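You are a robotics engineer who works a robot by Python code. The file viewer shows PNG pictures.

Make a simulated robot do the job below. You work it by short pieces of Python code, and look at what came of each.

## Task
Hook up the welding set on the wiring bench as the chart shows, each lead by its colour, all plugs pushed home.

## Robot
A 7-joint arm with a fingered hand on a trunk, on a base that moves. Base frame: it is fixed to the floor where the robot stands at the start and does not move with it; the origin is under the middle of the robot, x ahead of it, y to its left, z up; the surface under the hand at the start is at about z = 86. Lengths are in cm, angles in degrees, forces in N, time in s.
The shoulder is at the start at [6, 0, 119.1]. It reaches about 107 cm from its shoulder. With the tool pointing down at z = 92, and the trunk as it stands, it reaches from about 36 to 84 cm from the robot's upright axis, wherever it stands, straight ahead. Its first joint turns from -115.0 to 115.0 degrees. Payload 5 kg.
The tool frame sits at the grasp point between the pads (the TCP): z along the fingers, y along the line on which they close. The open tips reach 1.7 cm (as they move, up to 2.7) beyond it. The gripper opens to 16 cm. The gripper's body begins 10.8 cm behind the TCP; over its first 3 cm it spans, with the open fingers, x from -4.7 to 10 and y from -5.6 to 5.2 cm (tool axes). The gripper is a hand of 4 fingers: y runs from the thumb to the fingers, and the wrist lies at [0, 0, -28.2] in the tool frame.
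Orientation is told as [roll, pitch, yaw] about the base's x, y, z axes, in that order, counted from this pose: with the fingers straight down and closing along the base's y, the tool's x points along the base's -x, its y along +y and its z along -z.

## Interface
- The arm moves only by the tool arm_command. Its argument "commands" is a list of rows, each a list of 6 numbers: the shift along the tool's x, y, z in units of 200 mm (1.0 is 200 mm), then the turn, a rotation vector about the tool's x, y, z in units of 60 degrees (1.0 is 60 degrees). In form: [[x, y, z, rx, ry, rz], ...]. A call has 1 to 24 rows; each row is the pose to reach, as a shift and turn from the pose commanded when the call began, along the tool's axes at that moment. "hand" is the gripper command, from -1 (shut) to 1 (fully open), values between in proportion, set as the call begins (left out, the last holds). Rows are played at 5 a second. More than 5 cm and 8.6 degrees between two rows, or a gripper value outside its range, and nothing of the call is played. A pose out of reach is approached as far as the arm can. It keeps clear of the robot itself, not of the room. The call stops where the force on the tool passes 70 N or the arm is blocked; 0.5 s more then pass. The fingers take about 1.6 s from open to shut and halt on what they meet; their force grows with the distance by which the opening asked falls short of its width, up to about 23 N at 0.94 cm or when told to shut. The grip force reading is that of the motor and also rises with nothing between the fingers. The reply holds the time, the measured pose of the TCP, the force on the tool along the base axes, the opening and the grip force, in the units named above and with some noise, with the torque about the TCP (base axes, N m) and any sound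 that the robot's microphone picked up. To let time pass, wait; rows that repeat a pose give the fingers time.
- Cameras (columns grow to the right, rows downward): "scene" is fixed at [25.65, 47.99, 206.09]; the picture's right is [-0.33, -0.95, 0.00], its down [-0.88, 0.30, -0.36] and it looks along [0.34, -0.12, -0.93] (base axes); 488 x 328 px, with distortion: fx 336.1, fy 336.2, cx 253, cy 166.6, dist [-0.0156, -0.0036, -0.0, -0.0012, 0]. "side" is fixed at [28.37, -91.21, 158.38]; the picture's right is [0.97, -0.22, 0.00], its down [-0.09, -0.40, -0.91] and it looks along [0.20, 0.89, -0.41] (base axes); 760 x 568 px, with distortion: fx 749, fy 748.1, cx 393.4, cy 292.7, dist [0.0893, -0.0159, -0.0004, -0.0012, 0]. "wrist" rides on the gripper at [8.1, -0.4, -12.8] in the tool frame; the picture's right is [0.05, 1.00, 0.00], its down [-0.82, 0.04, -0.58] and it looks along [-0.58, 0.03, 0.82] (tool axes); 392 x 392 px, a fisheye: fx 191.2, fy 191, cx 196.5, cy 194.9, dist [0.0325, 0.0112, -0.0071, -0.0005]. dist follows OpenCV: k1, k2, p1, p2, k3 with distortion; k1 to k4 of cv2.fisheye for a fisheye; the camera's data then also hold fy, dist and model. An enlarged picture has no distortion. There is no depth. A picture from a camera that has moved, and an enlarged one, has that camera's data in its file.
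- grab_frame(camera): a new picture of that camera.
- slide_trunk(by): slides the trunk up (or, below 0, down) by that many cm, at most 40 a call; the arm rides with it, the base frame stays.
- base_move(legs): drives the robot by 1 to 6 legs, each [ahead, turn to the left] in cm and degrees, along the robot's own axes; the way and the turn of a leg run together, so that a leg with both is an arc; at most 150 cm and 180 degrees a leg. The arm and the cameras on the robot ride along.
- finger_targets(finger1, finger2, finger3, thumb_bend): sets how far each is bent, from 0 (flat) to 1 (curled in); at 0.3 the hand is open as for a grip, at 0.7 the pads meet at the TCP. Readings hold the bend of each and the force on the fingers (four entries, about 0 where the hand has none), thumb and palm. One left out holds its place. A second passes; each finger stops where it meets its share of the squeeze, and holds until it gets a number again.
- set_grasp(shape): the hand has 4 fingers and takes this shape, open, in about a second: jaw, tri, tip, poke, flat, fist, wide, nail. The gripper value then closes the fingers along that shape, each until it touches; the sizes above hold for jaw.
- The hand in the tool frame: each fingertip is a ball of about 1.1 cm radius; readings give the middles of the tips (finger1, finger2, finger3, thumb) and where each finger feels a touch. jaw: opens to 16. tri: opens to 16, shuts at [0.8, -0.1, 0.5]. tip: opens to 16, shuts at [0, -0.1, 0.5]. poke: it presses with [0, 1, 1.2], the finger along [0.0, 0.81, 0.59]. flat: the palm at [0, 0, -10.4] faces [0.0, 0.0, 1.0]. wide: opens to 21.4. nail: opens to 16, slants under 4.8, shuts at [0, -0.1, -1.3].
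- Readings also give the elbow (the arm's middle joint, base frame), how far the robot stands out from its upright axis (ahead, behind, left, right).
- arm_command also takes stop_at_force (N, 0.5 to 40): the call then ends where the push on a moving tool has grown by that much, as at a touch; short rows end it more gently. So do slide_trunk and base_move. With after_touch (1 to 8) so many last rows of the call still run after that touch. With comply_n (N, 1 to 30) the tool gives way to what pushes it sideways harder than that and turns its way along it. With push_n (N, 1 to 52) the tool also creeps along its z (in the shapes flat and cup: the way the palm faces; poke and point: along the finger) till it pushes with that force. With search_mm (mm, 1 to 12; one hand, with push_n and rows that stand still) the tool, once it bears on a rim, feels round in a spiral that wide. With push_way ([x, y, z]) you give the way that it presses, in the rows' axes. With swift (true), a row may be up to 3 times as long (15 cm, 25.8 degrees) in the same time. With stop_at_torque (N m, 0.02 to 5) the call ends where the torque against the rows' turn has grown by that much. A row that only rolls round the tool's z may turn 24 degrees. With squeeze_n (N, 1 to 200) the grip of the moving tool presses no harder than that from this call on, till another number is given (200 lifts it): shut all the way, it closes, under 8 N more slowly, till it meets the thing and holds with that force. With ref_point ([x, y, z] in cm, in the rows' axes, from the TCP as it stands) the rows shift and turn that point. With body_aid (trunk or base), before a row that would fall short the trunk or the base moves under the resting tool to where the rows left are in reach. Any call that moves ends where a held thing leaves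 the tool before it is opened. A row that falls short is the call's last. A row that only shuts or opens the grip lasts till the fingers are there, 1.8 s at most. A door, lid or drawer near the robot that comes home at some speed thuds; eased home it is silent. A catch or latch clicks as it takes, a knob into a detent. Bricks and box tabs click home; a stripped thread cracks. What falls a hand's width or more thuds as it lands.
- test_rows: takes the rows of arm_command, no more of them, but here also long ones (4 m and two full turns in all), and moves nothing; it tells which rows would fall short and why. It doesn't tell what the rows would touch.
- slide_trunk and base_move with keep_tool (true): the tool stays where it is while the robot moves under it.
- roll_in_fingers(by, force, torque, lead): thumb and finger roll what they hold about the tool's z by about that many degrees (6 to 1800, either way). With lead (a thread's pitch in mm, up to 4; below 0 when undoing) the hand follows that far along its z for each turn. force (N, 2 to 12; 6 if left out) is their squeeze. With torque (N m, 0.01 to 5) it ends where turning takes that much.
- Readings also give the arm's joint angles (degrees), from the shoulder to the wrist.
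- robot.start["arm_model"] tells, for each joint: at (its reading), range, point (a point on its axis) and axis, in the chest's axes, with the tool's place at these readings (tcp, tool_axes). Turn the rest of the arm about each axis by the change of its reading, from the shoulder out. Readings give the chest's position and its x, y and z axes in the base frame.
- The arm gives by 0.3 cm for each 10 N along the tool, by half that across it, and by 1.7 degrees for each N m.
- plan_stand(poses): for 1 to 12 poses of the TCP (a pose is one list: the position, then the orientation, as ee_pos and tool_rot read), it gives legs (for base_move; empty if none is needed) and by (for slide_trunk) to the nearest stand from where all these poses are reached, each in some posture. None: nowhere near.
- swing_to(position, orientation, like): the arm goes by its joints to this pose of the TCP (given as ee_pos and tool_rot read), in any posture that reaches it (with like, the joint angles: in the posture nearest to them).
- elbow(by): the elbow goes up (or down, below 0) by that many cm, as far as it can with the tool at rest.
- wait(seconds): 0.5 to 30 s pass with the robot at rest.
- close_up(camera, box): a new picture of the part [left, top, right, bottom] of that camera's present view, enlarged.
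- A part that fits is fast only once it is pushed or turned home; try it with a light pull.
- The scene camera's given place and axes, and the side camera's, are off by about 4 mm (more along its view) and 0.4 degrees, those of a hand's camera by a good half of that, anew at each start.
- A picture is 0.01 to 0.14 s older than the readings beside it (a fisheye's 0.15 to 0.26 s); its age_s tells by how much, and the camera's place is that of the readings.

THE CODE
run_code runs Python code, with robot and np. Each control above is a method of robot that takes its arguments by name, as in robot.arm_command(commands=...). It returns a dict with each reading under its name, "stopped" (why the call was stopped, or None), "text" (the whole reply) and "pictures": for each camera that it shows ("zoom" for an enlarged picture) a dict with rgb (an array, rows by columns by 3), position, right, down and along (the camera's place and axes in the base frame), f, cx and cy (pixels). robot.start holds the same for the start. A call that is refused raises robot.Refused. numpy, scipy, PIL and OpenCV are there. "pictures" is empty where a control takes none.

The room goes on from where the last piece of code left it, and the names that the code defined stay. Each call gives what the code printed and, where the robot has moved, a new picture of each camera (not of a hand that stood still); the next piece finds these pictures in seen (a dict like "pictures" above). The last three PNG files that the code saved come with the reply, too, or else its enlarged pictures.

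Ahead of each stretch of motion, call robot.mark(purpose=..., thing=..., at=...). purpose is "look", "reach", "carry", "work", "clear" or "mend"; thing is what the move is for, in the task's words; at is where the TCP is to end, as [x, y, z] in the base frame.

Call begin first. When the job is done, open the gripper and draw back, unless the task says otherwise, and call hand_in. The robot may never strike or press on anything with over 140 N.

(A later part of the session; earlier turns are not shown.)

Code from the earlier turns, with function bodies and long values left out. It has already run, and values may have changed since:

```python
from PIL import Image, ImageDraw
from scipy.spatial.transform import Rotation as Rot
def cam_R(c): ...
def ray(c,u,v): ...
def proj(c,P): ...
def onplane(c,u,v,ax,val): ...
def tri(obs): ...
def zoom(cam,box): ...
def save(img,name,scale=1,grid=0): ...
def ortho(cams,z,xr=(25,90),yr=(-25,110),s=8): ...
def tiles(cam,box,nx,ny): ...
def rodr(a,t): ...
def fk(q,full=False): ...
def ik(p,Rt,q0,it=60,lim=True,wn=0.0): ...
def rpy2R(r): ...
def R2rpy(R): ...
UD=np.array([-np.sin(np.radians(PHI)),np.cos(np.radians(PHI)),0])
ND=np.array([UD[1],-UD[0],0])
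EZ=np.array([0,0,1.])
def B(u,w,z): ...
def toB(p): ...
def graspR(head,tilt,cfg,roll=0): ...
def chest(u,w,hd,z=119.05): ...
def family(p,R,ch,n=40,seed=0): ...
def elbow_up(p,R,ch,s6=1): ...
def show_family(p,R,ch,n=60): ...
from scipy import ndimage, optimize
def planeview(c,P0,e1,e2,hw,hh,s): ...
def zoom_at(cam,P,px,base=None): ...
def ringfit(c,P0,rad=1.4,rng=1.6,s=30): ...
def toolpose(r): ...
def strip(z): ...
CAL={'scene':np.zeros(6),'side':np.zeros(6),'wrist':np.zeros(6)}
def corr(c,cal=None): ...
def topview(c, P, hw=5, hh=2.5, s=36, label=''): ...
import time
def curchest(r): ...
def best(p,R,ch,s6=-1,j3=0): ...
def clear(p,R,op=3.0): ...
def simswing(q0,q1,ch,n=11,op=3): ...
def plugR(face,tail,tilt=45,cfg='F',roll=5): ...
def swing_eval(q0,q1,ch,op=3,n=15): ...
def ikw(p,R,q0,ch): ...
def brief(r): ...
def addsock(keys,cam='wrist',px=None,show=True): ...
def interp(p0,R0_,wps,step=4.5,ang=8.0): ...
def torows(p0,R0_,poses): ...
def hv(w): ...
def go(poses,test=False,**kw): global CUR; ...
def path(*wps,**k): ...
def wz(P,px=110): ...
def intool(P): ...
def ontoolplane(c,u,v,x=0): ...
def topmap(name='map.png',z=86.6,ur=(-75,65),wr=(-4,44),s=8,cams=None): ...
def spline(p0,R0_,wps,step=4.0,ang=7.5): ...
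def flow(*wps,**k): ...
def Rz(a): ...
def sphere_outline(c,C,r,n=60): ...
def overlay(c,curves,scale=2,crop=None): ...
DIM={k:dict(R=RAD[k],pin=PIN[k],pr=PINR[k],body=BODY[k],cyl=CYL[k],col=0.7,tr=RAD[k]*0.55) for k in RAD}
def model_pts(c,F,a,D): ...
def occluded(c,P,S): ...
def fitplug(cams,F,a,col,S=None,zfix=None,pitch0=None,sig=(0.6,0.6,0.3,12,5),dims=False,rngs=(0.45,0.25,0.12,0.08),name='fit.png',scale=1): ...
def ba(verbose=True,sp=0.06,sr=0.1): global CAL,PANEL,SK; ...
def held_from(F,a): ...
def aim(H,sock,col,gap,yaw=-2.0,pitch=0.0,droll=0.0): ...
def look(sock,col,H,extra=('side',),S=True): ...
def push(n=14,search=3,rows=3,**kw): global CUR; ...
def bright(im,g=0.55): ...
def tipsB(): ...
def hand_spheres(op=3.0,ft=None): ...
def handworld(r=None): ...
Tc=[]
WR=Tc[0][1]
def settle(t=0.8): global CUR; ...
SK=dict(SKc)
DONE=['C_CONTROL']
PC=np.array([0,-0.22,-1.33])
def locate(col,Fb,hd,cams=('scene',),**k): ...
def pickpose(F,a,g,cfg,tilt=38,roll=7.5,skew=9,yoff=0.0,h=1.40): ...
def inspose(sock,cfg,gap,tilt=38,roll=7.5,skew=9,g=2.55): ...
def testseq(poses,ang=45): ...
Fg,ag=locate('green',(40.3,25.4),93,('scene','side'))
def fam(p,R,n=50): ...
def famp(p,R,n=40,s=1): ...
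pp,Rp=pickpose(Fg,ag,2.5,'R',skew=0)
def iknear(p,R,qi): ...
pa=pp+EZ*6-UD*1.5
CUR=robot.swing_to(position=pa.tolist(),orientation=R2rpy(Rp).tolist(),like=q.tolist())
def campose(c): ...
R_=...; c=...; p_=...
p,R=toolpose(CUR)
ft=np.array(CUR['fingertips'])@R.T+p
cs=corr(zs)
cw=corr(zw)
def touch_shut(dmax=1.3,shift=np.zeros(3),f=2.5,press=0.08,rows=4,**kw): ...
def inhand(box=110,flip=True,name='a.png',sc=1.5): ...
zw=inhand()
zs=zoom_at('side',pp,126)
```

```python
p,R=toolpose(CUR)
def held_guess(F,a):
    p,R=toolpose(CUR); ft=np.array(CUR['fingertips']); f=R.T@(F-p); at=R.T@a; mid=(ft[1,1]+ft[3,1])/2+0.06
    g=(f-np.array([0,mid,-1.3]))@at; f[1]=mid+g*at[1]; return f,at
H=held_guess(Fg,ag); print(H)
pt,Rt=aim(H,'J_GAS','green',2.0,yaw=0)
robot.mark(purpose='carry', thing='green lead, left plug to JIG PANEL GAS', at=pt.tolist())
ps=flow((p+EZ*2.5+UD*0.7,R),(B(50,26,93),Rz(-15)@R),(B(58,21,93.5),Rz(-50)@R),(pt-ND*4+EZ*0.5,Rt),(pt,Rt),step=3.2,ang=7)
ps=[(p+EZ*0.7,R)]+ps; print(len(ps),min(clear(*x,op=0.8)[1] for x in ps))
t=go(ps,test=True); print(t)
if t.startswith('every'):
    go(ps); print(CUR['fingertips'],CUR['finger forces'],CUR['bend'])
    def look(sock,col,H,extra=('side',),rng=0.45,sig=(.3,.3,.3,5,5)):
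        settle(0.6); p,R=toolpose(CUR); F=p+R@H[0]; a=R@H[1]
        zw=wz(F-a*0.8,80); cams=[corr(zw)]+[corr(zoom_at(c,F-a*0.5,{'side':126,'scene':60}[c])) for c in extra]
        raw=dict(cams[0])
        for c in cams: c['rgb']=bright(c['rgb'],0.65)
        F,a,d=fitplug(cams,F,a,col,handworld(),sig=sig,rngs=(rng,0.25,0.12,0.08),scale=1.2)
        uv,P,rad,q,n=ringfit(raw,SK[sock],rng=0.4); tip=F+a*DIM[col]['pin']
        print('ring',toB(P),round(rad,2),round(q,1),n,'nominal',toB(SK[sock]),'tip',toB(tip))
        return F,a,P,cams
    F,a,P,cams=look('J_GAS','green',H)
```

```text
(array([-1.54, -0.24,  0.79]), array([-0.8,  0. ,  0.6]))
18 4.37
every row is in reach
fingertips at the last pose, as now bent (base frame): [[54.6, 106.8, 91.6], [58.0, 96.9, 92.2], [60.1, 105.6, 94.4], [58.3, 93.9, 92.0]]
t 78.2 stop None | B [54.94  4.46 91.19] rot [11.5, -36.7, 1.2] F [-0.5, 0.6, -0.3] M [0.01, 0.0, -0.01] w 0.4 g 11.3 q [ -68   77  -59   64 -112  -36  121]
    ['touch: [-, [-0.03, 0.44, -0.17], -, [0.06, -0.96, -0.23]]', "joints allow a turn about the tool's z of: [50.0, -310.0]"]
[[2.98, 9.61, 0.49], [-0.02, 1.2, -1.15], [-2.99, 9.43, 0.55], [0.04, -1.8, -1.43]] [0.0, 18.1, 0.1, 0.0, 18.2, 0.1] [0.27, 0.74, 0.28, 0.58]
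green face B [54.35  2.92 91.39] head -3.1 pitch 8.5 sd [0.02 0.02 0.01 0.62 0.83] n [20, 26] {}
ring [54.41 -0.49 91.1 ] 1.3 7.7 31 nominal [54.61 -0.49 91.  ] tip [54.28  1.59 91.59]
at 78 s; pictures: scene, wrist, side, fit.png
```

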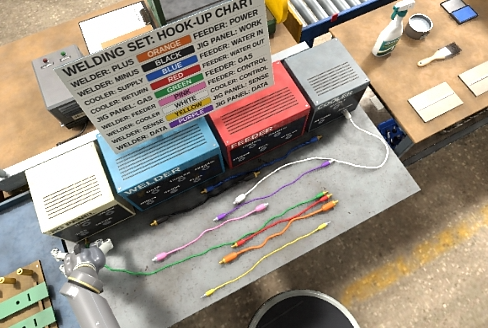

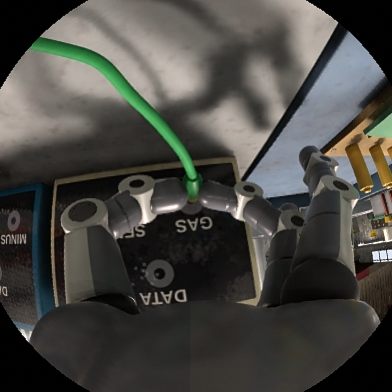

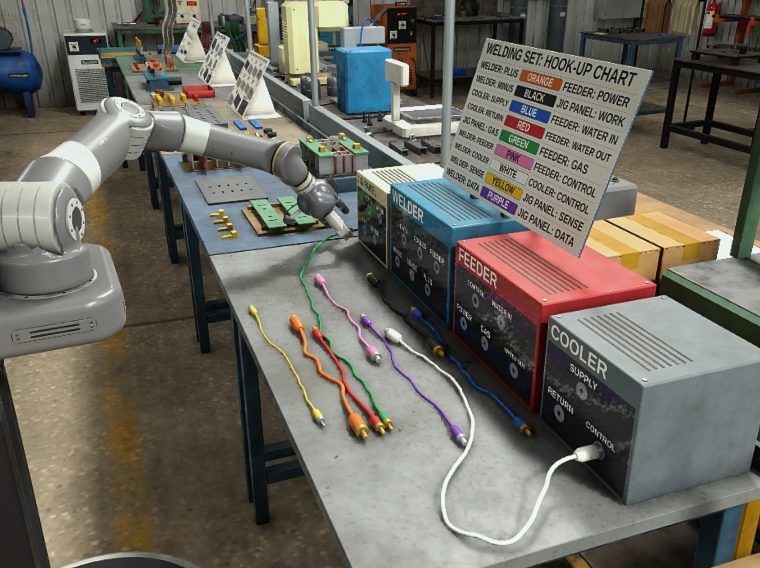

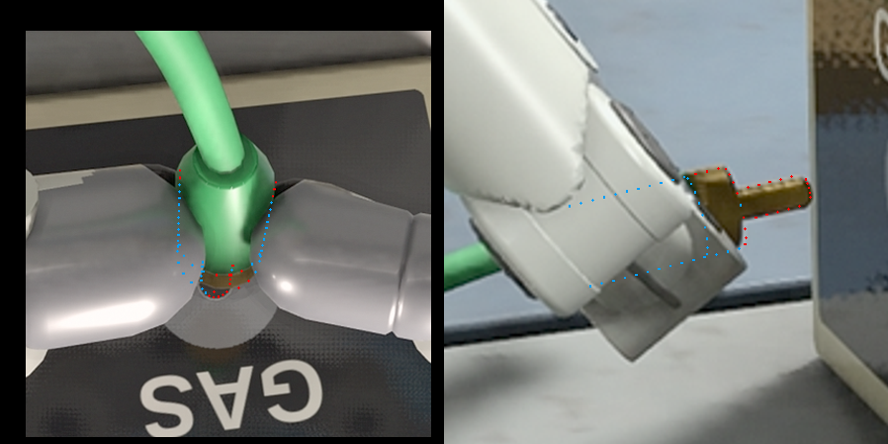

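```python
for k,v in {'green':0.47,'yellow':0.38,'red':0.5,'blue':0.5,'purple':0.47,'white':0.58,'pink':0.58,'black':0.62,'orange':0.62}.items(): DIM[k]['tr']=v
def model_pts(c,F,a,D):
    v=c['position']-F; e1=v-a*(v@a); dist=np.linalg.norm(e1); e1/=dist; e2=np.cross(a,e1); P=[];T=[];K=[]; rear=c.get('rear',False); r_=min
    def sil(s0,s1,r,n,tag):
        for s in np.linspace(s0,s1,n):
            for sg in (1,-1): P.append(F+a*s+r*(e1*r/dist+sg*e2*np.sqrt(max(0,1-(r/dist)**2)))); T.append(a); K.append(tag)
    def circ(s,r,n,tag,amax=70,back=False):
        for t in np.radians(np.linspace(-amax,amax,n))+(np.pi if back else 0):
            P.append(F+a*s+r*(e1*np.cos(t)+e2*np.sin(t))); T.append(-e1*np.sin(t)+e2*np.cos(t)); K.append(tag)
    sil(-D['cyl']+0.1,-0.08,D['R'],14 if not rear else 8,'body')
    if not rear: sil(0.35,D['pin']-0.2,D['pr'],5,'pin')
    circ(-D['col'],D['R'],9,'col',70); circ(0,D['R'],9,'face',70)
    if not rear: circ(D['pin'],D['pr']*0.85,5,'tip',45,c.get('front',False))
    if rear: circ(-D['body'],D['tr'],16,'tail',115)
    return np.array(P),np.array(T),K
def tag(c,F,a):
    v=c['position']-F; cs=v@a/np.linalg.norm(v); c['rear']=bool(cs<-0.9); c['front']=bool(cs>0.1); return c
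def ringedges(c,P0,S,rng=0.35,rad=1.4):
    s=40; im=ndimage.gaussian_filter(planeview(c,P0,-UD,-EZ,2.4,2.4,s).astype(float).mean(2),1.2); n=im.shape[0]//2
    th=np.linspace(0,2*np.pi,72,endpoint=False); Pw=P0+rad*(-UD*np.cos(th)[:,None]-EZ*np.sin(th)[:,None]); vis=~occluded(c,Pw-ND*0.05,S)
    uv=proj(c,Pw); h,w=c['rgb'].shape[:2]; vis&=(uv[:,0]>5)&(uv[:,0]<w-5)&(uv[:,1]>5)&(uv[:,1]<h-5)
    if vis.sum()<14: return None
    th=th[vis]; f=lambda x,r: ndimage.map_coordinates(im,[n+(x[1]+r*np.sin(th))*s,n+(x[0]+r*np.cos(th))*s],order=1)
    g=np.arange(-rng,rng+.01,0.04); b=min(((-np.mean(np.clip(f([a,b],rad-.07)-f([a,b],rad+.07),-6,10)),a,b) for a in g for b in g)); x=np.array(b[1:])
    rs=np.arange(rad-0.12,rad+0.121,0.01); pr=np.array([f(x,r) for r in rs]); gr=np.clip(-np.gradient(pr,axis=0),0,None)**2; wt=gr.sum(0); re=(gr*rs[:,None]).sum(0)/(wt+1e-9)
    ok=((pr[0]-pr[-1])>4)&(np.abs(re-rad)<0.07)
    if ok.sum()<12 or ok.mean()<0.45: return None
    E=P0-UD*(x[0]+re*np.cos(th))[:,None]-EZ*(x[1]+re*np.sin(th))[:,None]
    return proj(c,E[ok])
def wristfix(sock,S,nmax=4):
    """pose error of the present wrist view from the rings that it sees"""
    cw=CUR['pictures']['wrist']; near=sorted([k for k in SK if k not in DONE],key=lambda k:np.linalg.norm(SK[k]-SK[sock]))[:nmax]; O=[]
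    for k in near:
        q=(SK[k]-cw['position'])@cam_R(cw).T; d=np.linalg.norm(q)
        if q[2]/d<0.45: continue
        z=wz(SK[k],max(66,6.5/d*191)); e=ringedges(corr(z),SK[k],S)
        if e is not None: O.append((k,z,e))
    def res(x):
        o=[x/np.array([.1,.1,.1,.2,.2,.2])]
        for k,z,e in O:
            c=corr(z,{'wrist':CAL['wrist']+x}); D_=np.stack([(e[:,0]-c['cx'])/c['f'],(e[:,1]-c['cy'])/c['f'],np.ones(len(e))],1)@cam_R(c)
            t=((SK[k]-c['position'])@ND)/(D_@ND); P=c['position']+D_*t[:,None]; o.append((np.linalg.norm(P-SK[k],axis=1)-1.4)/0.06)
        return np.concatenate(o)
    s=optimize.least_squares(res,np.zeros(6),loss='cauchy',f_scale=1.0)
    print('rings',[(k,len(e)) for k,z,e in O],'fix',s.x,'rms',(np.sqrt(np.mean(s.fun[6:]**2))*0.06).round(3) if O else None); return {'wrist':CAL['wrist']+s.x}
def look(sock,col,H,extra=('side',),rng=0.45,sig=(.3,.3,.3,5,6),wait=0.5,scale=1.2):
    settle(wait); p,R=toolpose(CUR); F=p+R@H[0]; a=R@H[1]; S=handworld()
    Sp=np.vstack([S]+[[*(F+a*s_),DIM[col]['R']+0.25] for s_ in np.arange(-DIM[col]['body'],-0.4,0.5)]+[[*(F+a*s_),DIM[col]['pr']+0.2] for s_ in (0.4,0.9,DIM[col]['pin'])])
    cal=wristfix(sock,Sp)
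    zw=wz(F-a*1.2,90); cams=[corr(zw,cal)]+[corr(zoom_at(c,F-a*0.5,{'side':126,'scene':60}[c])) for c in extra]
    for c in cams: c['rgb']=bright(c['rgb'],0.65); tag(c,F,a)
    S2=S.copy(); S2[:,3]-=0.2
    F,a,d=fitplug(cams,F,a,col,S2,sig=sig,rngs=(rng,0.25,0.12,0.08),scale=scale); tip=F+a*DIM[col]['pin']
    print('tip - socket (u,w,z)',toB(tip)-toB(SK[sock]))
    return F,a,cams
H=held_from(F,a)
F,a,cams=look('J_GAS','green',H,('side','scene'),rng=0.25,scale=1)
```

```text
rings [('J_GAS', 16), ('J_DATA', 38)] fix [ 0.18 -0.01 -0.13  0.03  0.04 -0.24] rms 0.011
green face B [54.63  2.88 91.33] head -2.2 pitch 6.6 sd [0.01 0.01 0.02 0.49 1.14] n [35, 33, 43] {}
tip - socket (u,w,z) [-0.04  2.03  0.49]
at 78 s; pictures: fit.png
```

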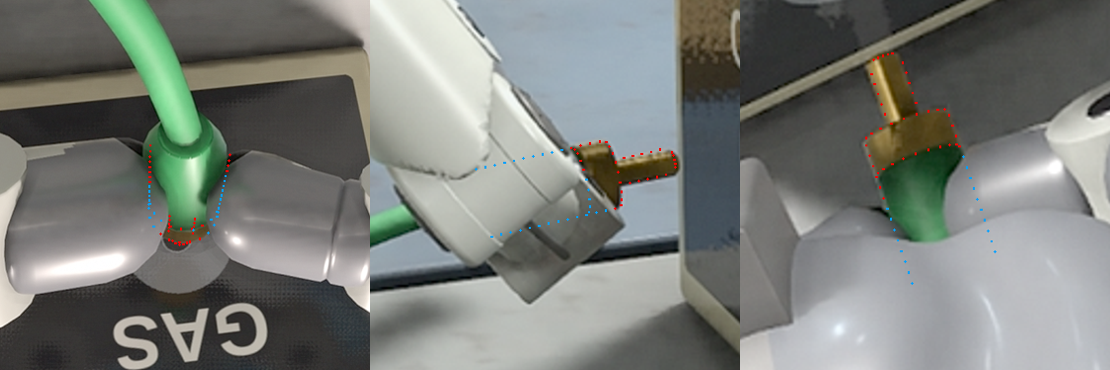

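```python
def tag(c,F,a):
    v=c['position']-F; cs=v@a/np.linalg.norm(v); c['rear']=bool(cs<-0.82 and c['cam']=='wrist'); c['front']=bool(cs>0.1); return c
H=held_from(F,a); pt,Rt=aim(H,'J_GAS','green',0.5,yaw=0,pitch=0); print(clear(pt,Rt,0.8))
robot.mark(purpose='work', thing='green plug into JIG PANEL GAS', at=(pt+1.85*ND).tolist())
go(path((pt,Rt,0.6),ang=3)); 
F,a,cams=look('J_GAS','green',H,('side','scene'),rng=0.25,scale=1); H=held_from(F,a)
```

```text
(np.float64(4.43), np.float64(2.58), np.float64(20.7))
t 79.6 stop None | B [54.78  2.87 90.98] rot [11.0, -30.8, 3.9] F [0.8, 0.3, -0.5] M [-0.03, -0.03, 0.03] w 0.47 g 9.8 q [ -61   77  -56   54 -111  -46  122]
    ['touch: [-, [0.03, 0.41, -0.24], -, [0.19, -1.03, -0.43]]', "joints allow a turn about the tool's z of: [50.0, -310.0]"]
rings [('J_GAS', 14), ('J_DATA', 43)] fix [ 0.2  -0.06  0.09  0.14  0.06 -0.04] rms 0.009
green face B [54.73  1.33 90.99] head 2.4 pitch -0.3 sd [0.02 0.01 0.01 0.29 0.28] n [31, 26, 7] {}
tip - socket (u,w,z) [ 0.18  0.47 -0.01]
at 80 s; pictures: scene, wrist, side, fit.png
```

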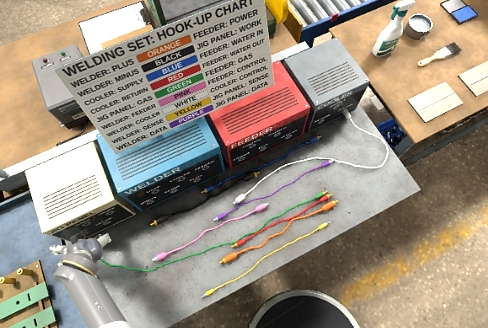

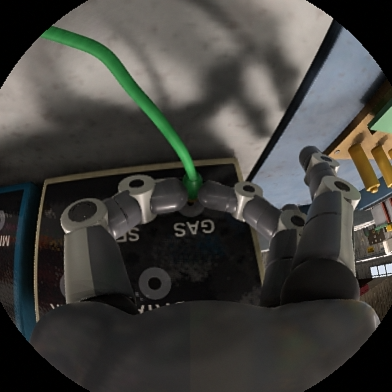

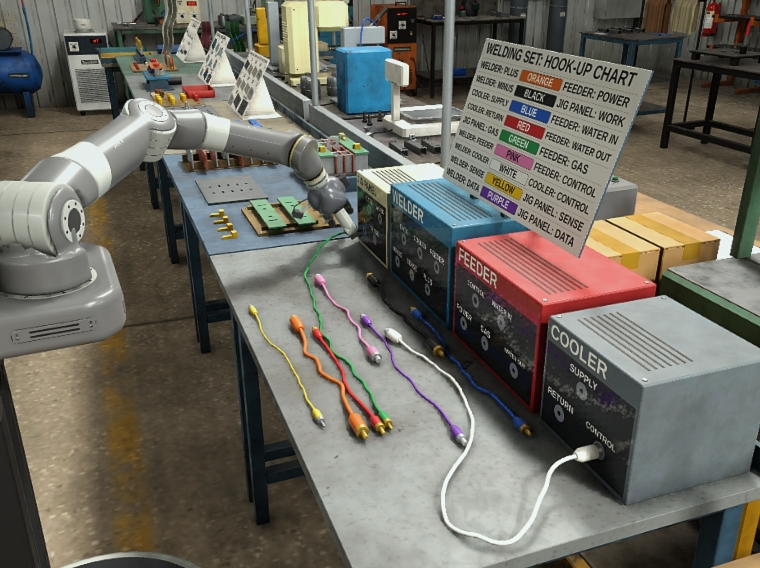

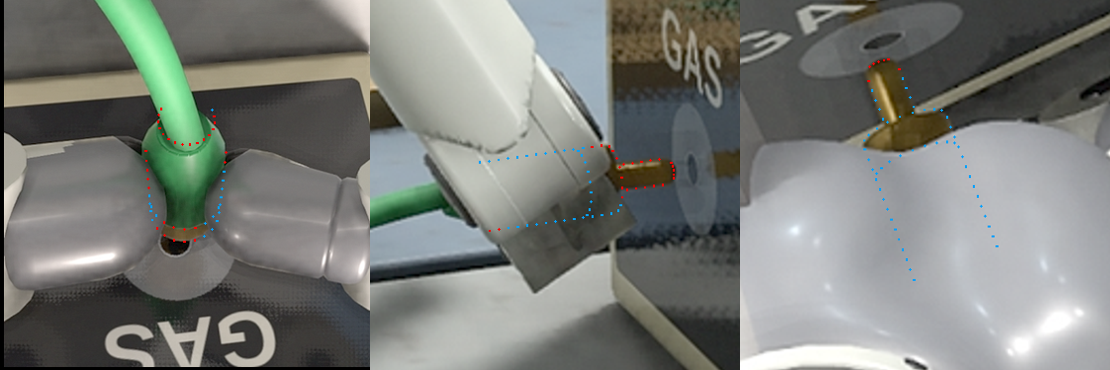

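```python
def feed(sock,col,H,yaw=0.0,pitch=0.0,f1=6,f2=20,extra=1.0,auto=True):
    """line up, feed in, push home; returns True at a snap"""
    p,R=toolpose(CUR); tip=p+R@(H[0]+H[1]*DIM[col]['pin']); gap=(SK[sock]-tip)@ND; L=DIM[col]['pin']
    pt,Rt=aim(H,sock,col,max(0.3,gap-0.15),yaw=yaw,pitch=pitch); ph=aim(H,sock,col,-L,yaw=yaw,pitch=pitch)[0]
    ps=path((pt,Rt,0.3),ang=2)+[(pt,Rt)]; ps+=interp(pt,Rt,[(ph+ND*0.1,Rt,0.2)])
    go(ps,stop_at_force=f1); heard='snap' in CUR['text']; left=(ph-toolpose(CUR)[0])@ND; print('left to home',round(left,2),CUR['finger forces'])
    if left>L-0.25 or not auto: return heard,left
    p,R=toolpose(CUR); go(path((p+ND*(max(left,0)+extra),R,0.18)),stop_at_force=f2); heard|='snap' in CUR['text']
    left=(ph-toolpose(CUR)[0])@ND; print('left to home',round(left,2),'snap',heard,CUR['finger forces'],CUR['fingertips']); return heard,left
def seat(sock,col,cams=('side','scene')):
    ims=[]
    for c in cams:
        z=corr(zoom_at(c,SK[sock]-ND*1.0,{'side':126,'scene':60}[c])) if c!='wrist' else corr(wz(SK[sock]-ND*1.5,90)); z['rgb']=bright(z['rgb'],0.6); tag(z,SK[sock],ND)
        P,T,K=model_pts(z,SK[sock],ND,DIM[col]); P=P[[k in('col','face') for k in K]]; ppc=z['f']/np.linalg.norm(SK[sock]-z['position']); cen=proj(z,SK[sock]-ND*1.3); hw=3.6*ppc
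        ims.append(np.array(overlay(z,[(proj(z,P),(255,0,0))],3,[cen[0]-hw,cen[1]-hw,cen[0]+hw,cen[1]+hw]).resize((360,360),Image.LANCZOS)))
    save(np.hstack(ims),'seat.png')
print(feed('J_GAS','green',H,yaw=0.5)); settle(0.3); seat('J_GAS','green',('side','scene','wrist'))
```

```text
t 82.5 stop stopped in row 12: the force on the tool changed by as much as was asked; the commanded pose now lies on the row's line, as far along as the tool got | B [54.74  1.66 90.94] rot [11.1, -30.8, 1.6] F [-1.0, 1.3, 0.3] M [0.03, -0.03, 0.02] w 0.4 g 22.4 q [ -59   80  -58   49 -112  -48  128]
    ['touch: [-, [0.13, 0.35, -0.22], -, [0.07, -0.98, -0.28]]', "joints allow a turn about the tool's z of: [40.0, -320.0]", "stopped in row 12: the force on the tool changed by as much as was asked; the commanded pose now lies on the row's line, as far along as the tool got"]
left to home 0.6 [0.0, 19.7, 0.0, 0.0, 18.8, 0.1]
t 84.8 stop None | B [54.81  0.22 91.07] rot [10.9, -30.6, 1.7] F [-6.1, -0.8, 0.1] M [-0.03, 0.0, 0.04] w 0.42 g 22.9 q [ -56   81  -58   44 -112  -50  131]
    ['touch: [-, [0.33, 0.32, -0.22], [-3.7, 6.8, -4.81], [0.34, -1.02, -0.18]]', "joints allow a turn about the tool's z of: [40.0, -320.0]"]
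left to home -0.83 snap False [0.1, 19.0, 0.6, 0.0, 19.0, 0.0] [[3.01, 9.46, 0.52], [0.0, 1.03, -1.2], [-2.91, 9.55, 0.54], [-0.08, -1.9, -1.29]]
(False, np.float64(-0.8332014980797118))
at 85 s; pictures: scene, wrist, side, seat.png
```

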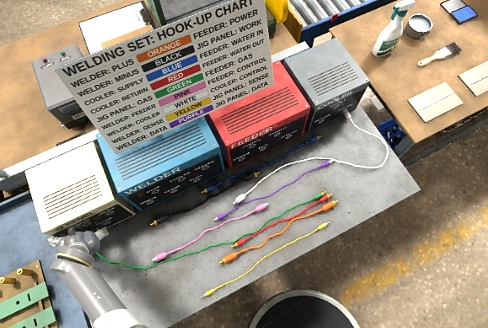

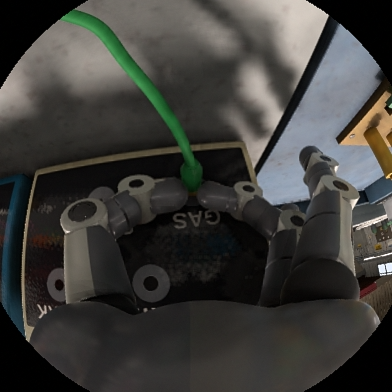

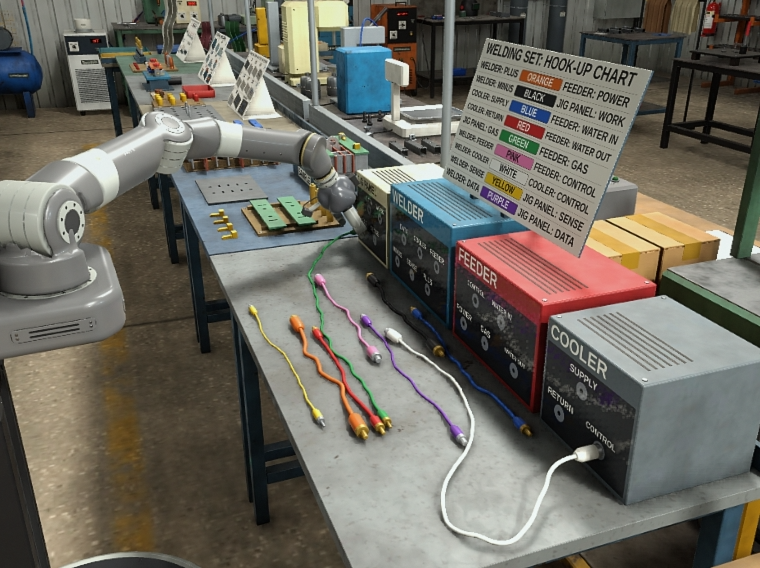

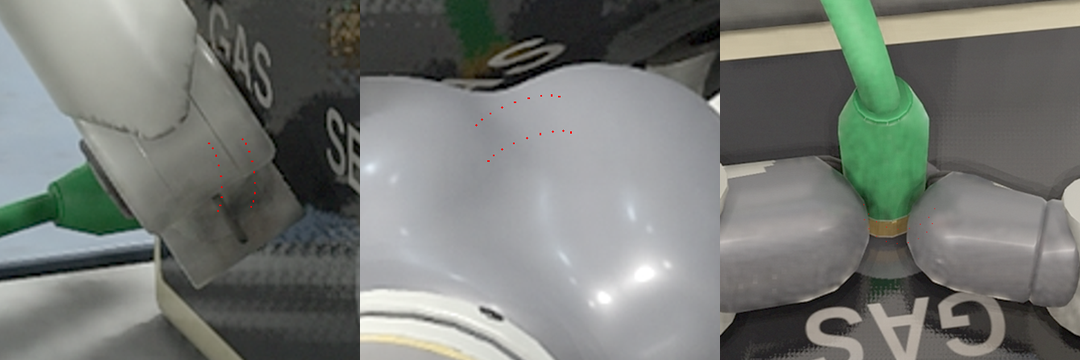

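```python
robot.mark(purpose='mend', thing='green plug in JIG PANEL GAS, new grip at its rear', at=(SK['J_GAS']-3.2*ND-EZ).tolist())
def pinchpos():
    p,R=toolpose(CUR); ft=np.array(CUR['fingertips']); return p+R@((ft[1]+ft[3])/2)
p,R=toolpose(CUR); c0=pinchpos(); print(toB(c0))
tgt=SK['J_GAS']-ND*(0.6+3.15); d=tgt-c0; d-=UD*(d@UD); print('shift',d@UD,-d@ND,d[2])
ps=[(p-ND*0.15,R)]*2+interp(p-ND*0.15,R,[(p+d*[1,1,0]*0.6+EZ*d[2]*0.3,R,0.7),(p+d,R,0.7)])
go(ps,hand=hv(2.5)); settle(0.4); print(toB(pinchpos()),CUR['fingertips']); seat('J_GAS','green',('side','scene','wrist'))
```

```text
[54.1   0.9  92.02]
shift 3.067529398685646e-17 2.3674455805842913 -1.0177117007089436
t 86.8 stop None | B [54.71  2.32 90.  ] rot [11.1, -30.8, 1.7] F [-0.3, -0.4, 0.2] M [0.0, -0.01, 0.0] w 2.55 g 0.1 q [ -60   80  -58   52 -111  -47  127]
    ["joints allow a turn about the tool's z of: [40.0, -310.0]"]
[54.5   3.03 90.86] [[3.08, 12.51, -1.5], [0.02, 2.35, -1.21], [-2.89, 11.99, -1.04], [0.01, -2.52, -1.35]]
at 87 s; pictures: scene, wrist, side, seat.png
```

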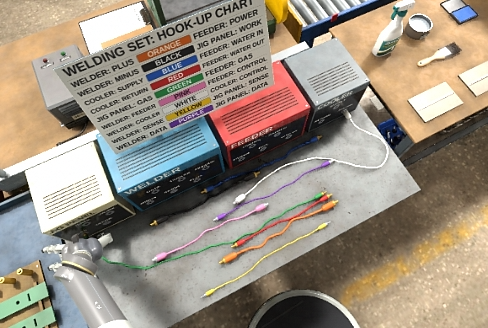

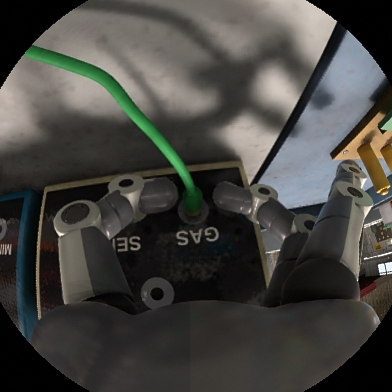

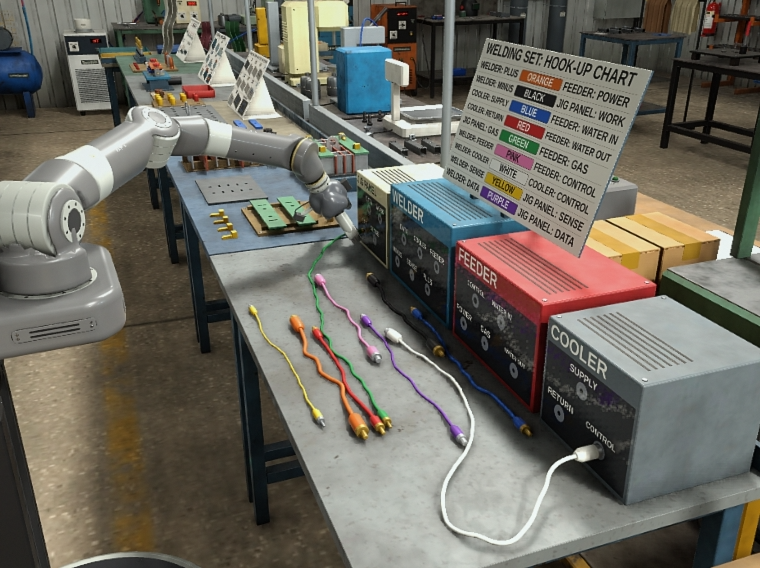

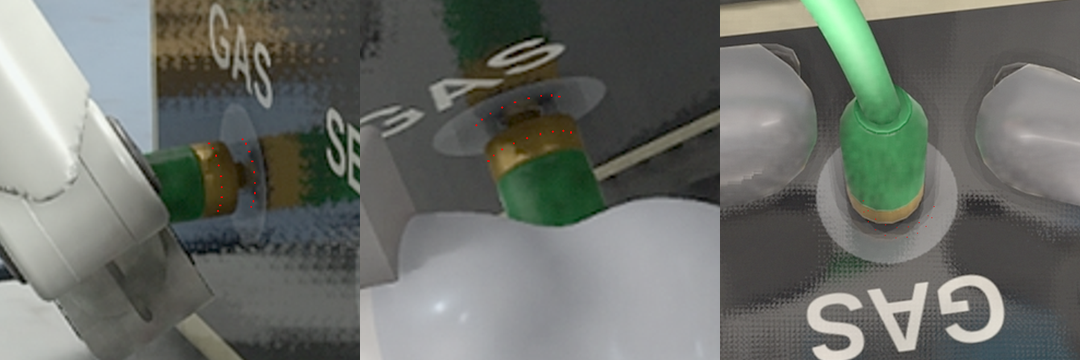

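```python
robot.mark(purpose='work', thing='green plug into JIG PANEL GAS', at=(toolpose(CUR)[0]+0.4*ND).tolist())
p,R=toolpose(CUR); p1=p+UD*0.28+EZ*0.08
go([(p1,R)]*3,hand=-1); print(CUR['fingertips'],CUR['finger forces'])
p,R=toolpose(CUR); go(path((p+ND*1.5,R,0.18)),stop_at_force=20); print(toB(CUR['ee_pos'])-toB(p),CUR['fingertips'],CUR['finger forces'])
settle(0.3); seat('J_GAS','green',('side','scene','wrist'))
```

```text
t 87.9 stop None | B [54.98  2.39 90.09] rot [11.1, -30.8, 1.7] F [-0.7, 1.4, 1.3] M [-0.02, -0.02, -0.02] w 0.62 g 11.9 q [ -60   80  -58   51 -111  -47  128]
    ['mean force: [-0.27, -0.79, 0.45]', 'touch: [-, [-0.31, 0.23, -0.82], -, [-0.34, -1.26, -0.95]]', "joints allow a turn about the tool's z of: [40.0, -320.0]"]
[[3.08, 12.51, -1.5], [-0.06, 1.03, -1.14], [-2.97, 11.9, -0.99], [0.05, -2.34, -1.36]] [0.1, 2.1, 0.0, 0.0, 1.3, 0.0]
t 90.2 stop stopped in row 9: the force on the tool changed by as much as was asked; the commanded pose now lies on the row's line, as far along as the tool got | B [55.11  1.98 90.12] rot [11.1, -30.8, 1.5] F [-7.8, -1.7, 0.8] M [0.03, -0.11, 0.01] w 0.54 g 23.7 q [ -59   80  -58   49 -111  -48  128]
    ['touch: [-, [-0.28, 0.38, -1.03], -, [-0.21, -1.14, -1.2]]', "joints allow a turn about the tool's z of: [40.0, -320.0]", 'heard: snap', "stopped in row 9: the force on the tool changed by as much as was asked; the commanded pose now lies on the row's line, as far along as the tool got"]
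[ 0.13 -0.4   0.03] [[2.96, 9.72, 0.43], [-0.05, 0.97, -1.19], [-3.04, 9.46, 0.37], [0.02, -1.84, -1.53]] [0.0, 21.5, 0.0, 0.0, 21.9, 0.0]
at 90 s; pictures: scene, wrist, side, seat.png
```

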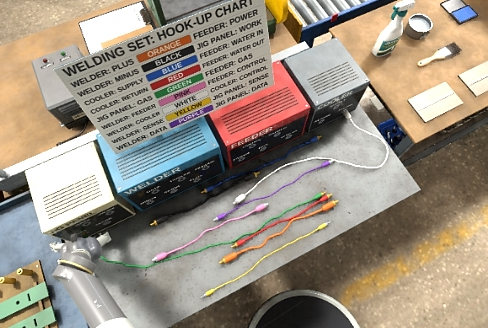

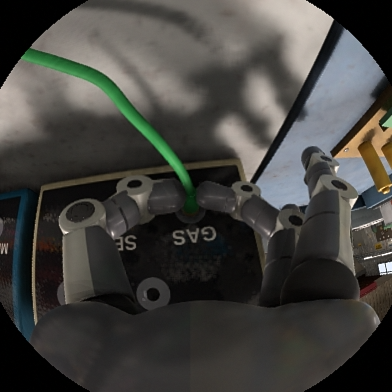

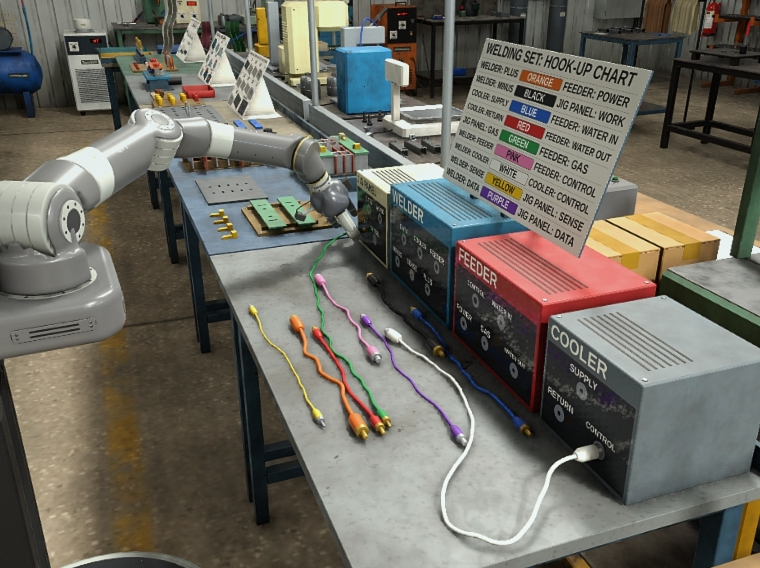

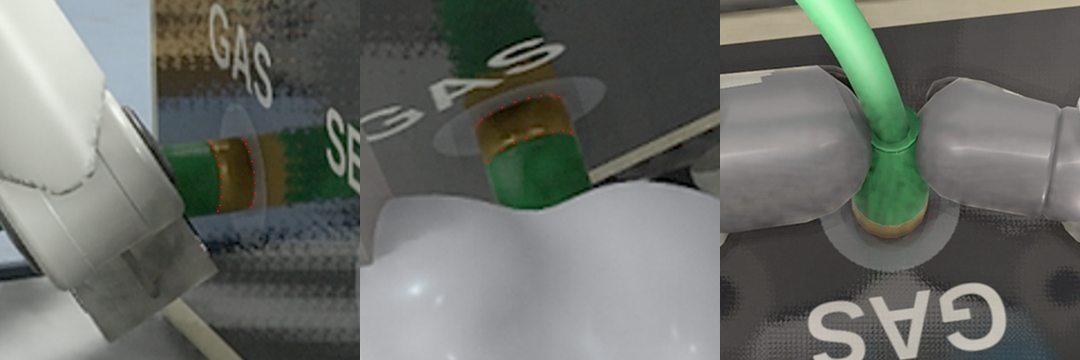

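```python
def pull(extra=0.2,**kw):
    p,R=toolpose(CUR); f=-np.array(CUR['contact_force'])@ND; back=0.045*max(f,0)+extra
    go(path((p-ND*back,R,0.35))+[(p-ND*back,R)]*2,**kw); print('pull: went',toB(CUR['ee_pos'])-toB(p),CUR['finger forces'],CUR['bend'])
pull(squeeze_n=10); DONE.append('J_GAS')
topmap()
Fy,ay=locate('yellow',(26.7,36.05),90,('scene','side'),scale=0.8)
```

```text
t 91.4 stop None | B [54.91  2.06 90.03] rot [11.1, -30.8, 1.6] F [3.0, -0.3, 0.3] M [0.02, 0.04, 0.04] w 0.36 g 9.9 q [ -60   80  -58   50 -111  -47  128]
    ['mean force: [3.57, 0.61, 0.68]', 'touch: [-, [-0.13, 0.33, -0.99], -, [-0.19, -1.02, -1.04]]', "joints allow a turn about the tool's z of: [40.0, -320.0]"]
pull: went [-0.12  0.13  0.08] [0.0, 9.6, 0.1, 0.0, 9.6, 0.0] [0.27, 0.74, 0.27, 0.57]
yellow face B [26.76 36.14 86.64] head 92.7 pitch 0.8 sd [0.01 0.01 0.01 0.3  0.46] n [60, 59] {}
at 91 s; pictures: scene, wrist, side, map.png, fit.png
```

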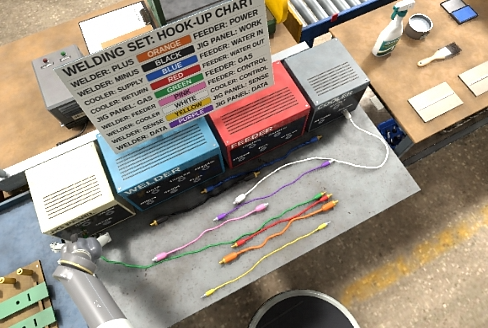

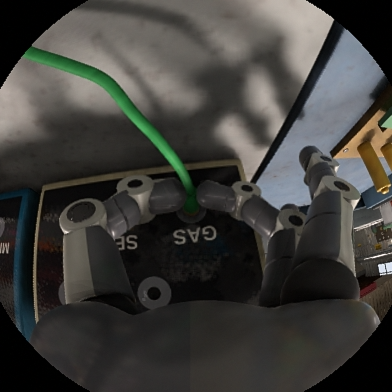

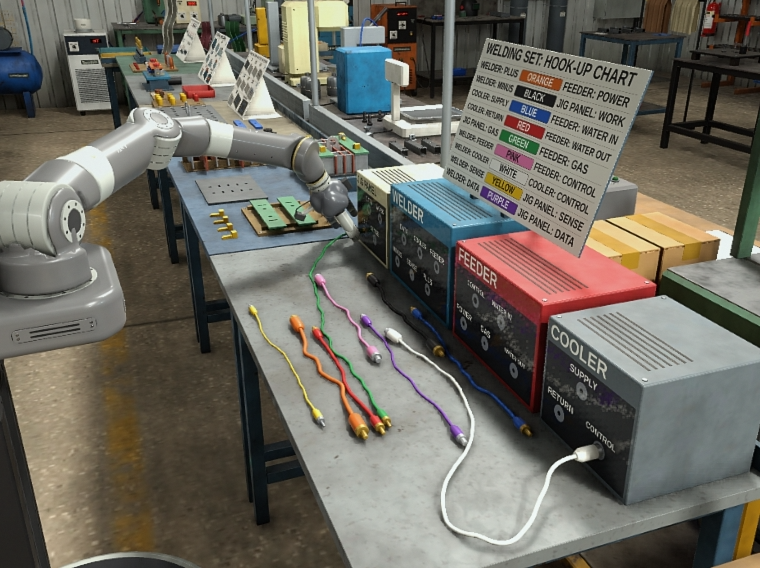

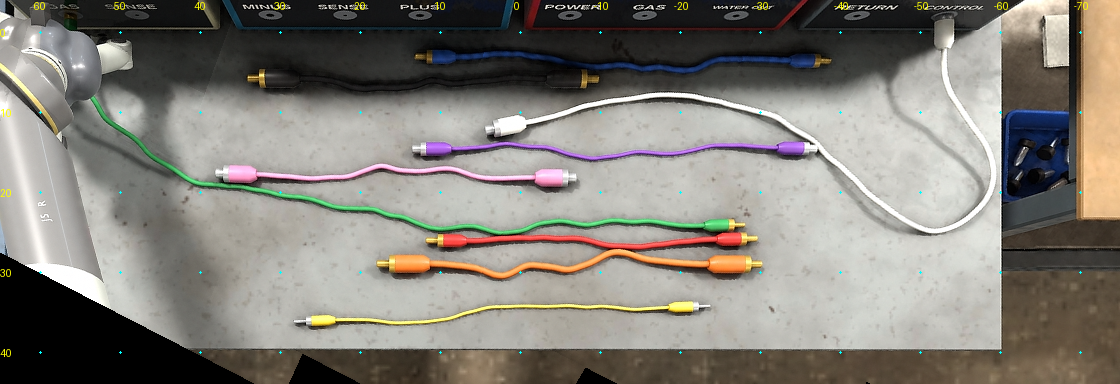

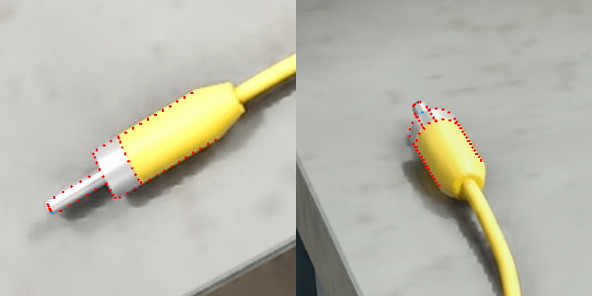

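```python
def leave(op=3.0):
    p,R=toolpose(CUR); return [(p,R)]*2,[(p-ND*1.8+EZ*2.6,R),(p-ND*6+EZ*6.5,R)]
pp,Rp=pickpose(Fy,ay,2.35,'R',roll=1.5,skew=6,tilt=40)
robot.mark(purpose='clear', thing='green plug in JIG PANEL GAS', at=(toolpose(CUR)[0]-ND*6+EZ*6.5).tolist())
hold,wp=leave()
ps=hold+flow(*wp,(pp+EZ*9+UD*2+ND*3,Rz(-15)@Rp),(pp+EZ*3.5,Rp),(pp+EZ*0.8,Rp),step=4,ang=8)
print(len(ps)); t=go(ps,test=True); print(t)
if t.startswith('every'):
    go(ps[:5],hand=hv(2.6))
    robot.mark(purpose='reach', thing='yellow lead, left plug', at=pp.tolist())
    go(ps[5:]); settle(0.5); print(tipsB())
    def straddle(F,a,col,name='a.png'):
        p,R=toolpose(CUR); cw=tag(corr(wz(F-a*1.8,110)),F,a); cw['rgb']=bright(cw['rgb'],0.7); ft=np.array(CUR['fingertips'])@R.T+p
        im=overlay(cw,[(proj(cw,model_pts(cw,F,a,DIM[col])[0]),(255,0,0))],1.3); (im.rotate(180) if R[2,0]<0 else im).save(name)
    straddle(Fy,ay,'yellow'); seat('J_GAS','green')
```

```text
18
every row is in reach
fingertips at the last pose, as now bent (base frame): [[22.8, 57.4, 85.1], [30.5, 61.1, 88.0], [21.5, 61.7, 89.0], [33.3, 61.8, 88.2]]
t 93.7 stop None | B [54.81  9.96 96.48] rot [11.1, -31.8, 6.9] F [1.7, 0.2, -0.7] M [0.03, 0.02, 0.0] w 2.59 g 0.0 q [ -73   66  -58   74 -109  -41  111]
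    ["joints allow a turn about the tool's z of: [60.0, -310.0]"]
t 96.9 stop None | B [24.87 36.78 87.29] rot [2.2, -40.5, 105.5] F [0.8, 1.0, -0.6] M [-0.04, 0.04, 0.01] w 2.62 g 0.1 q [-38  48 -38 129 -70 -80 -52]
    ["joints allow a turn about the tool's z of: [220.0, -180.0]"]
[[20.2  48.27 86.5 ]
 [23.82 38.98 88.15]
 [24.35 49.23 90.7 ]
 [24.52 34.11 88.16]]
at 97 s; pictures: scene, wrist, side, a.png, seat.png
```

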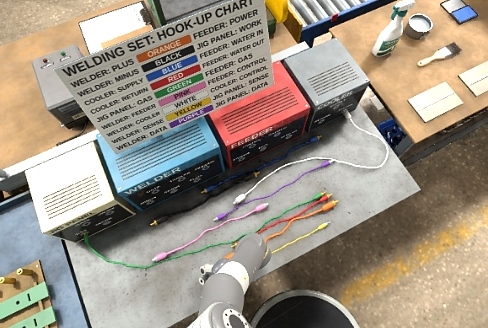

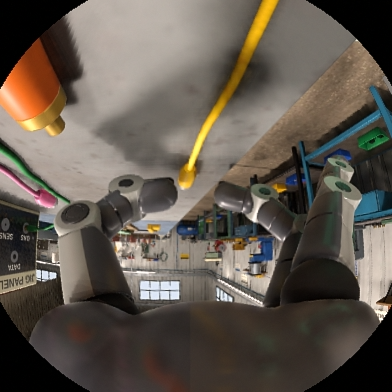

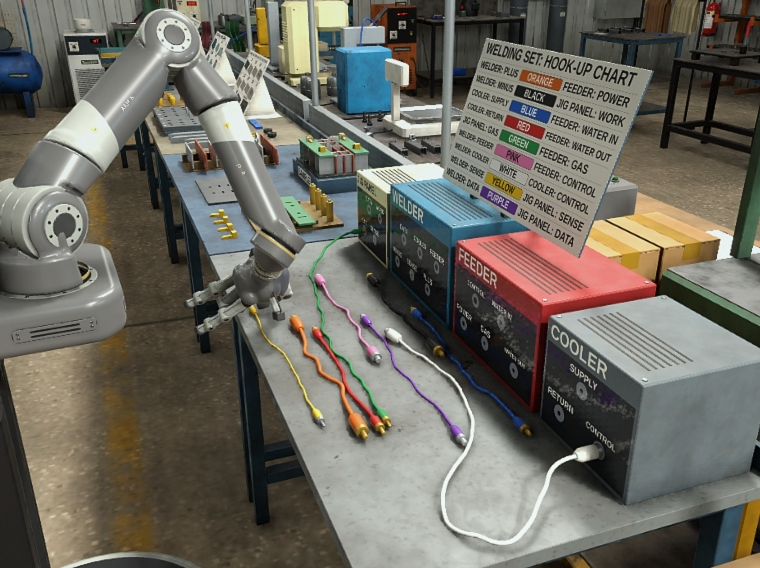

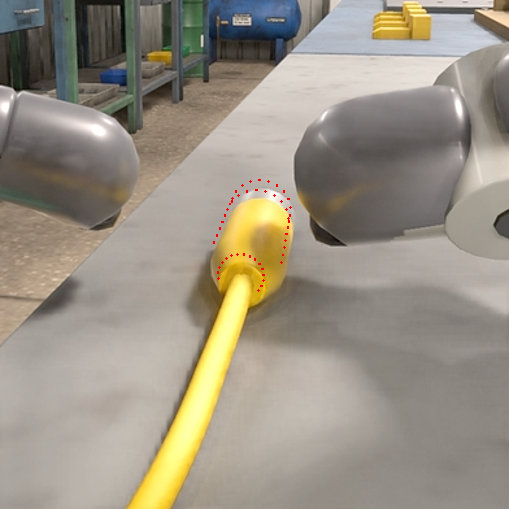

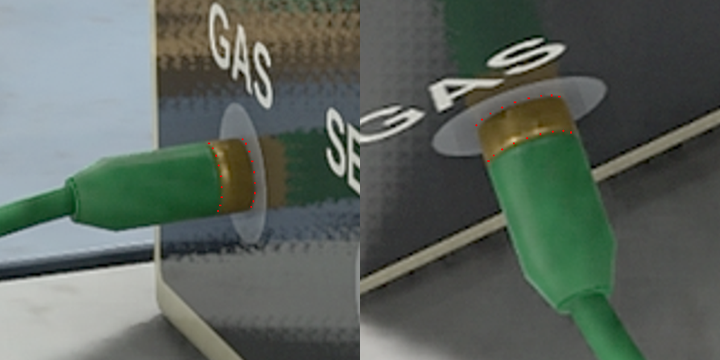

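```python
def touch_shut(dmax=1.3,shift=np.zeros(3),f=2.5,press=0.08,rows=5,hand=-1,**kw):
    p,R=toolpose(CUR)
    go(path((p+shift-EZ*0.3,R,0.3),(p+shift-EZ*dmax,R,0.3)),stop_at_force=f); print(tipsB()[:,2],CUR['finger forces'])
    p,R=toolpose(CUR); go([(p-EZ*press,R)]*rows,hand=hand,**kw); print(CUR['fingertips'],CUR['finger forces'],CUR['bend']); print(tipsB())
touch_shut(shift=ND*0.35+UD*0.15,dmax=1.4,squeeze_n=12)
zw=inhand(90)
```

```text
t 98.6 stop stopped in row 6: the force on the tool changed by as much as was asked; the commanded pose now lies on the row's line, as far along as the tool got | B [25.19 36.31 86.39] rot [2.3, -40.3, 105.4] F [0.4, -0.8, 0.8] M [0.0, -0.02, 0.0] w 2.62 g 0.1 q [-38  49 -37 128 -69 -79 -53]
    ['touch: [-, -, -, [0.9, -1.72, -0.22]]', "joints allow a turn about the tool's z of: [230.0, -180.0]", "stopped in row 6: the force on the tool changed by as much as was asked; the commanded pose now lies on the row's line, as far along as the tool got"]
[85.98 87.33 89.86 87.35] [0.1, 0.0, 0.0, 0.0, 0.7, 0.0]
t 101.1 stop None | B [25.14 36.31 86.34] rot [2.3, -40.3, 105.4] F [0.6, -0.3, 1.6] M [0.02, 0.0, -0.01] w 0.63 g 5.2 q [-38  49 -36 128 -69 -79 -53]
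    ['mean force: [0.27, 0.44, 2.09]', 'touch: [-, [0.14, 0.28, -0.81], -, [0.26, -0.95, -0.63]]', "joints allow a turn about the tool's z of: [230.0, -180.0]"]
[[3.02, 9.84, 0.3], [-0.06, 1.1, -1.21], [-3.06, 9.84, 0.34], [0.05, -1.82, -1.39]] [0.0, 3.0, 0.0, 0.0, 4.6, 0.1] [0.23, 0.74, 0.23, 0.58]
[[21.59 45.79 84.46]
 [24.25 37.26 87.33]
 [26.22 46.36 88.36]
 [24.48 34.34 87.31]]
at 101 s; pictures: scene, wrist, side, a.png
```

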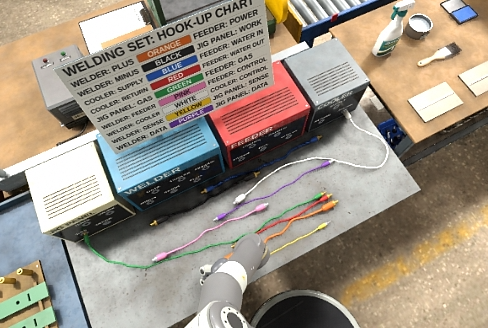

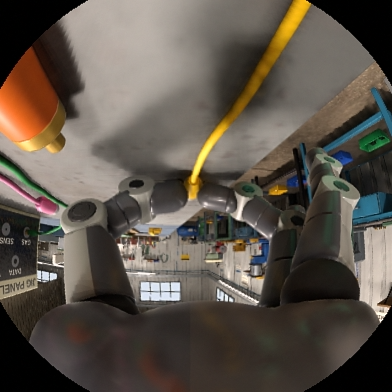

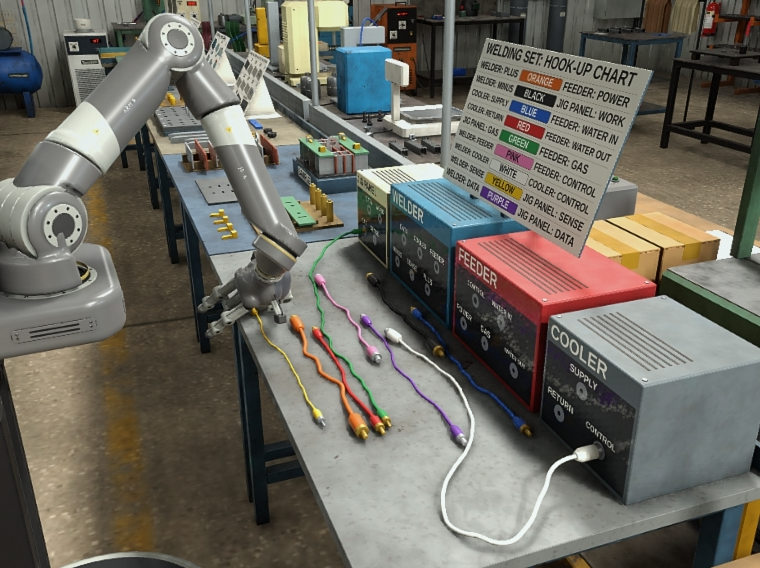

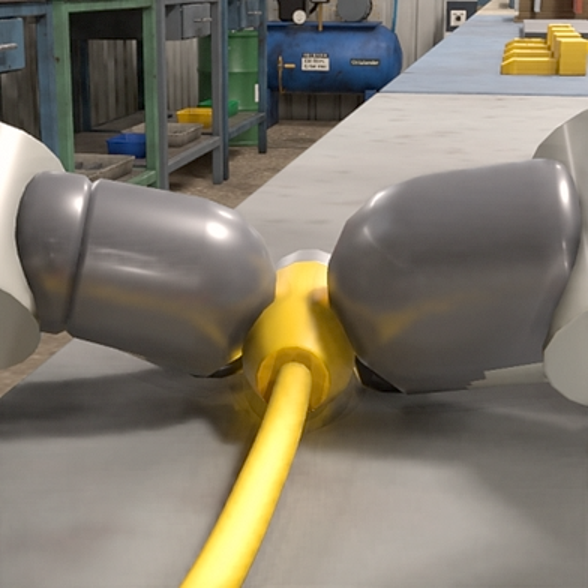

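```python
p,R=toolpose(CUR); H=held_guess(Fy,ay); print(H)
pt,Rt=aim(H,'J_SENSE','yellow',2.0,yaw=0,droll=0)
robot.mark(purpose='carry', thing='yellow lead, left plug to JIG PANEL SENSE', at=pt.tolist())
go(path((p+EZ*0.8,R,0.4),(p+EZ*4+UD*2,R,1.2)),hand=hv(0.08),squeeze_n=200); print(CUR['fingertips'],CUR['finger forces'],CUR['bend'])
zw=inhand(90)
```

```text
(array([-1.46, -0.55,  0.68]), array([-0.77, -0.1 ,  0.63]))
t 102.8 stop None | B [27.14 36.36 90.36] rot [2.2, -40.3, 105.7] F [-0.1, -1.1, -0.9] M [0.02, 0.02, 0.01] w 0.4 g 10.2 q [-41  43 -38 129 -73 -77 -47]
    ['touch: [-, [0.07, 0.37, -0.36], -, [-0.01, -0.91, -0.47]]', "joints allow a turn about the tool's z of: [220.0, -130.0]"]
[[2.99, 9.35, 0.4], [-0.06, 1.1, -1.21], [-3.0, 9.54, 0.43], [-0.03, -1.78, -1.38]] [0.1, 8.3, 0.1, 0.0, 8.3, 0.0] [0.27, 0.74, 0.27, 0.59]
at 103 s; pictures: scene, wrist, side, a.png
```

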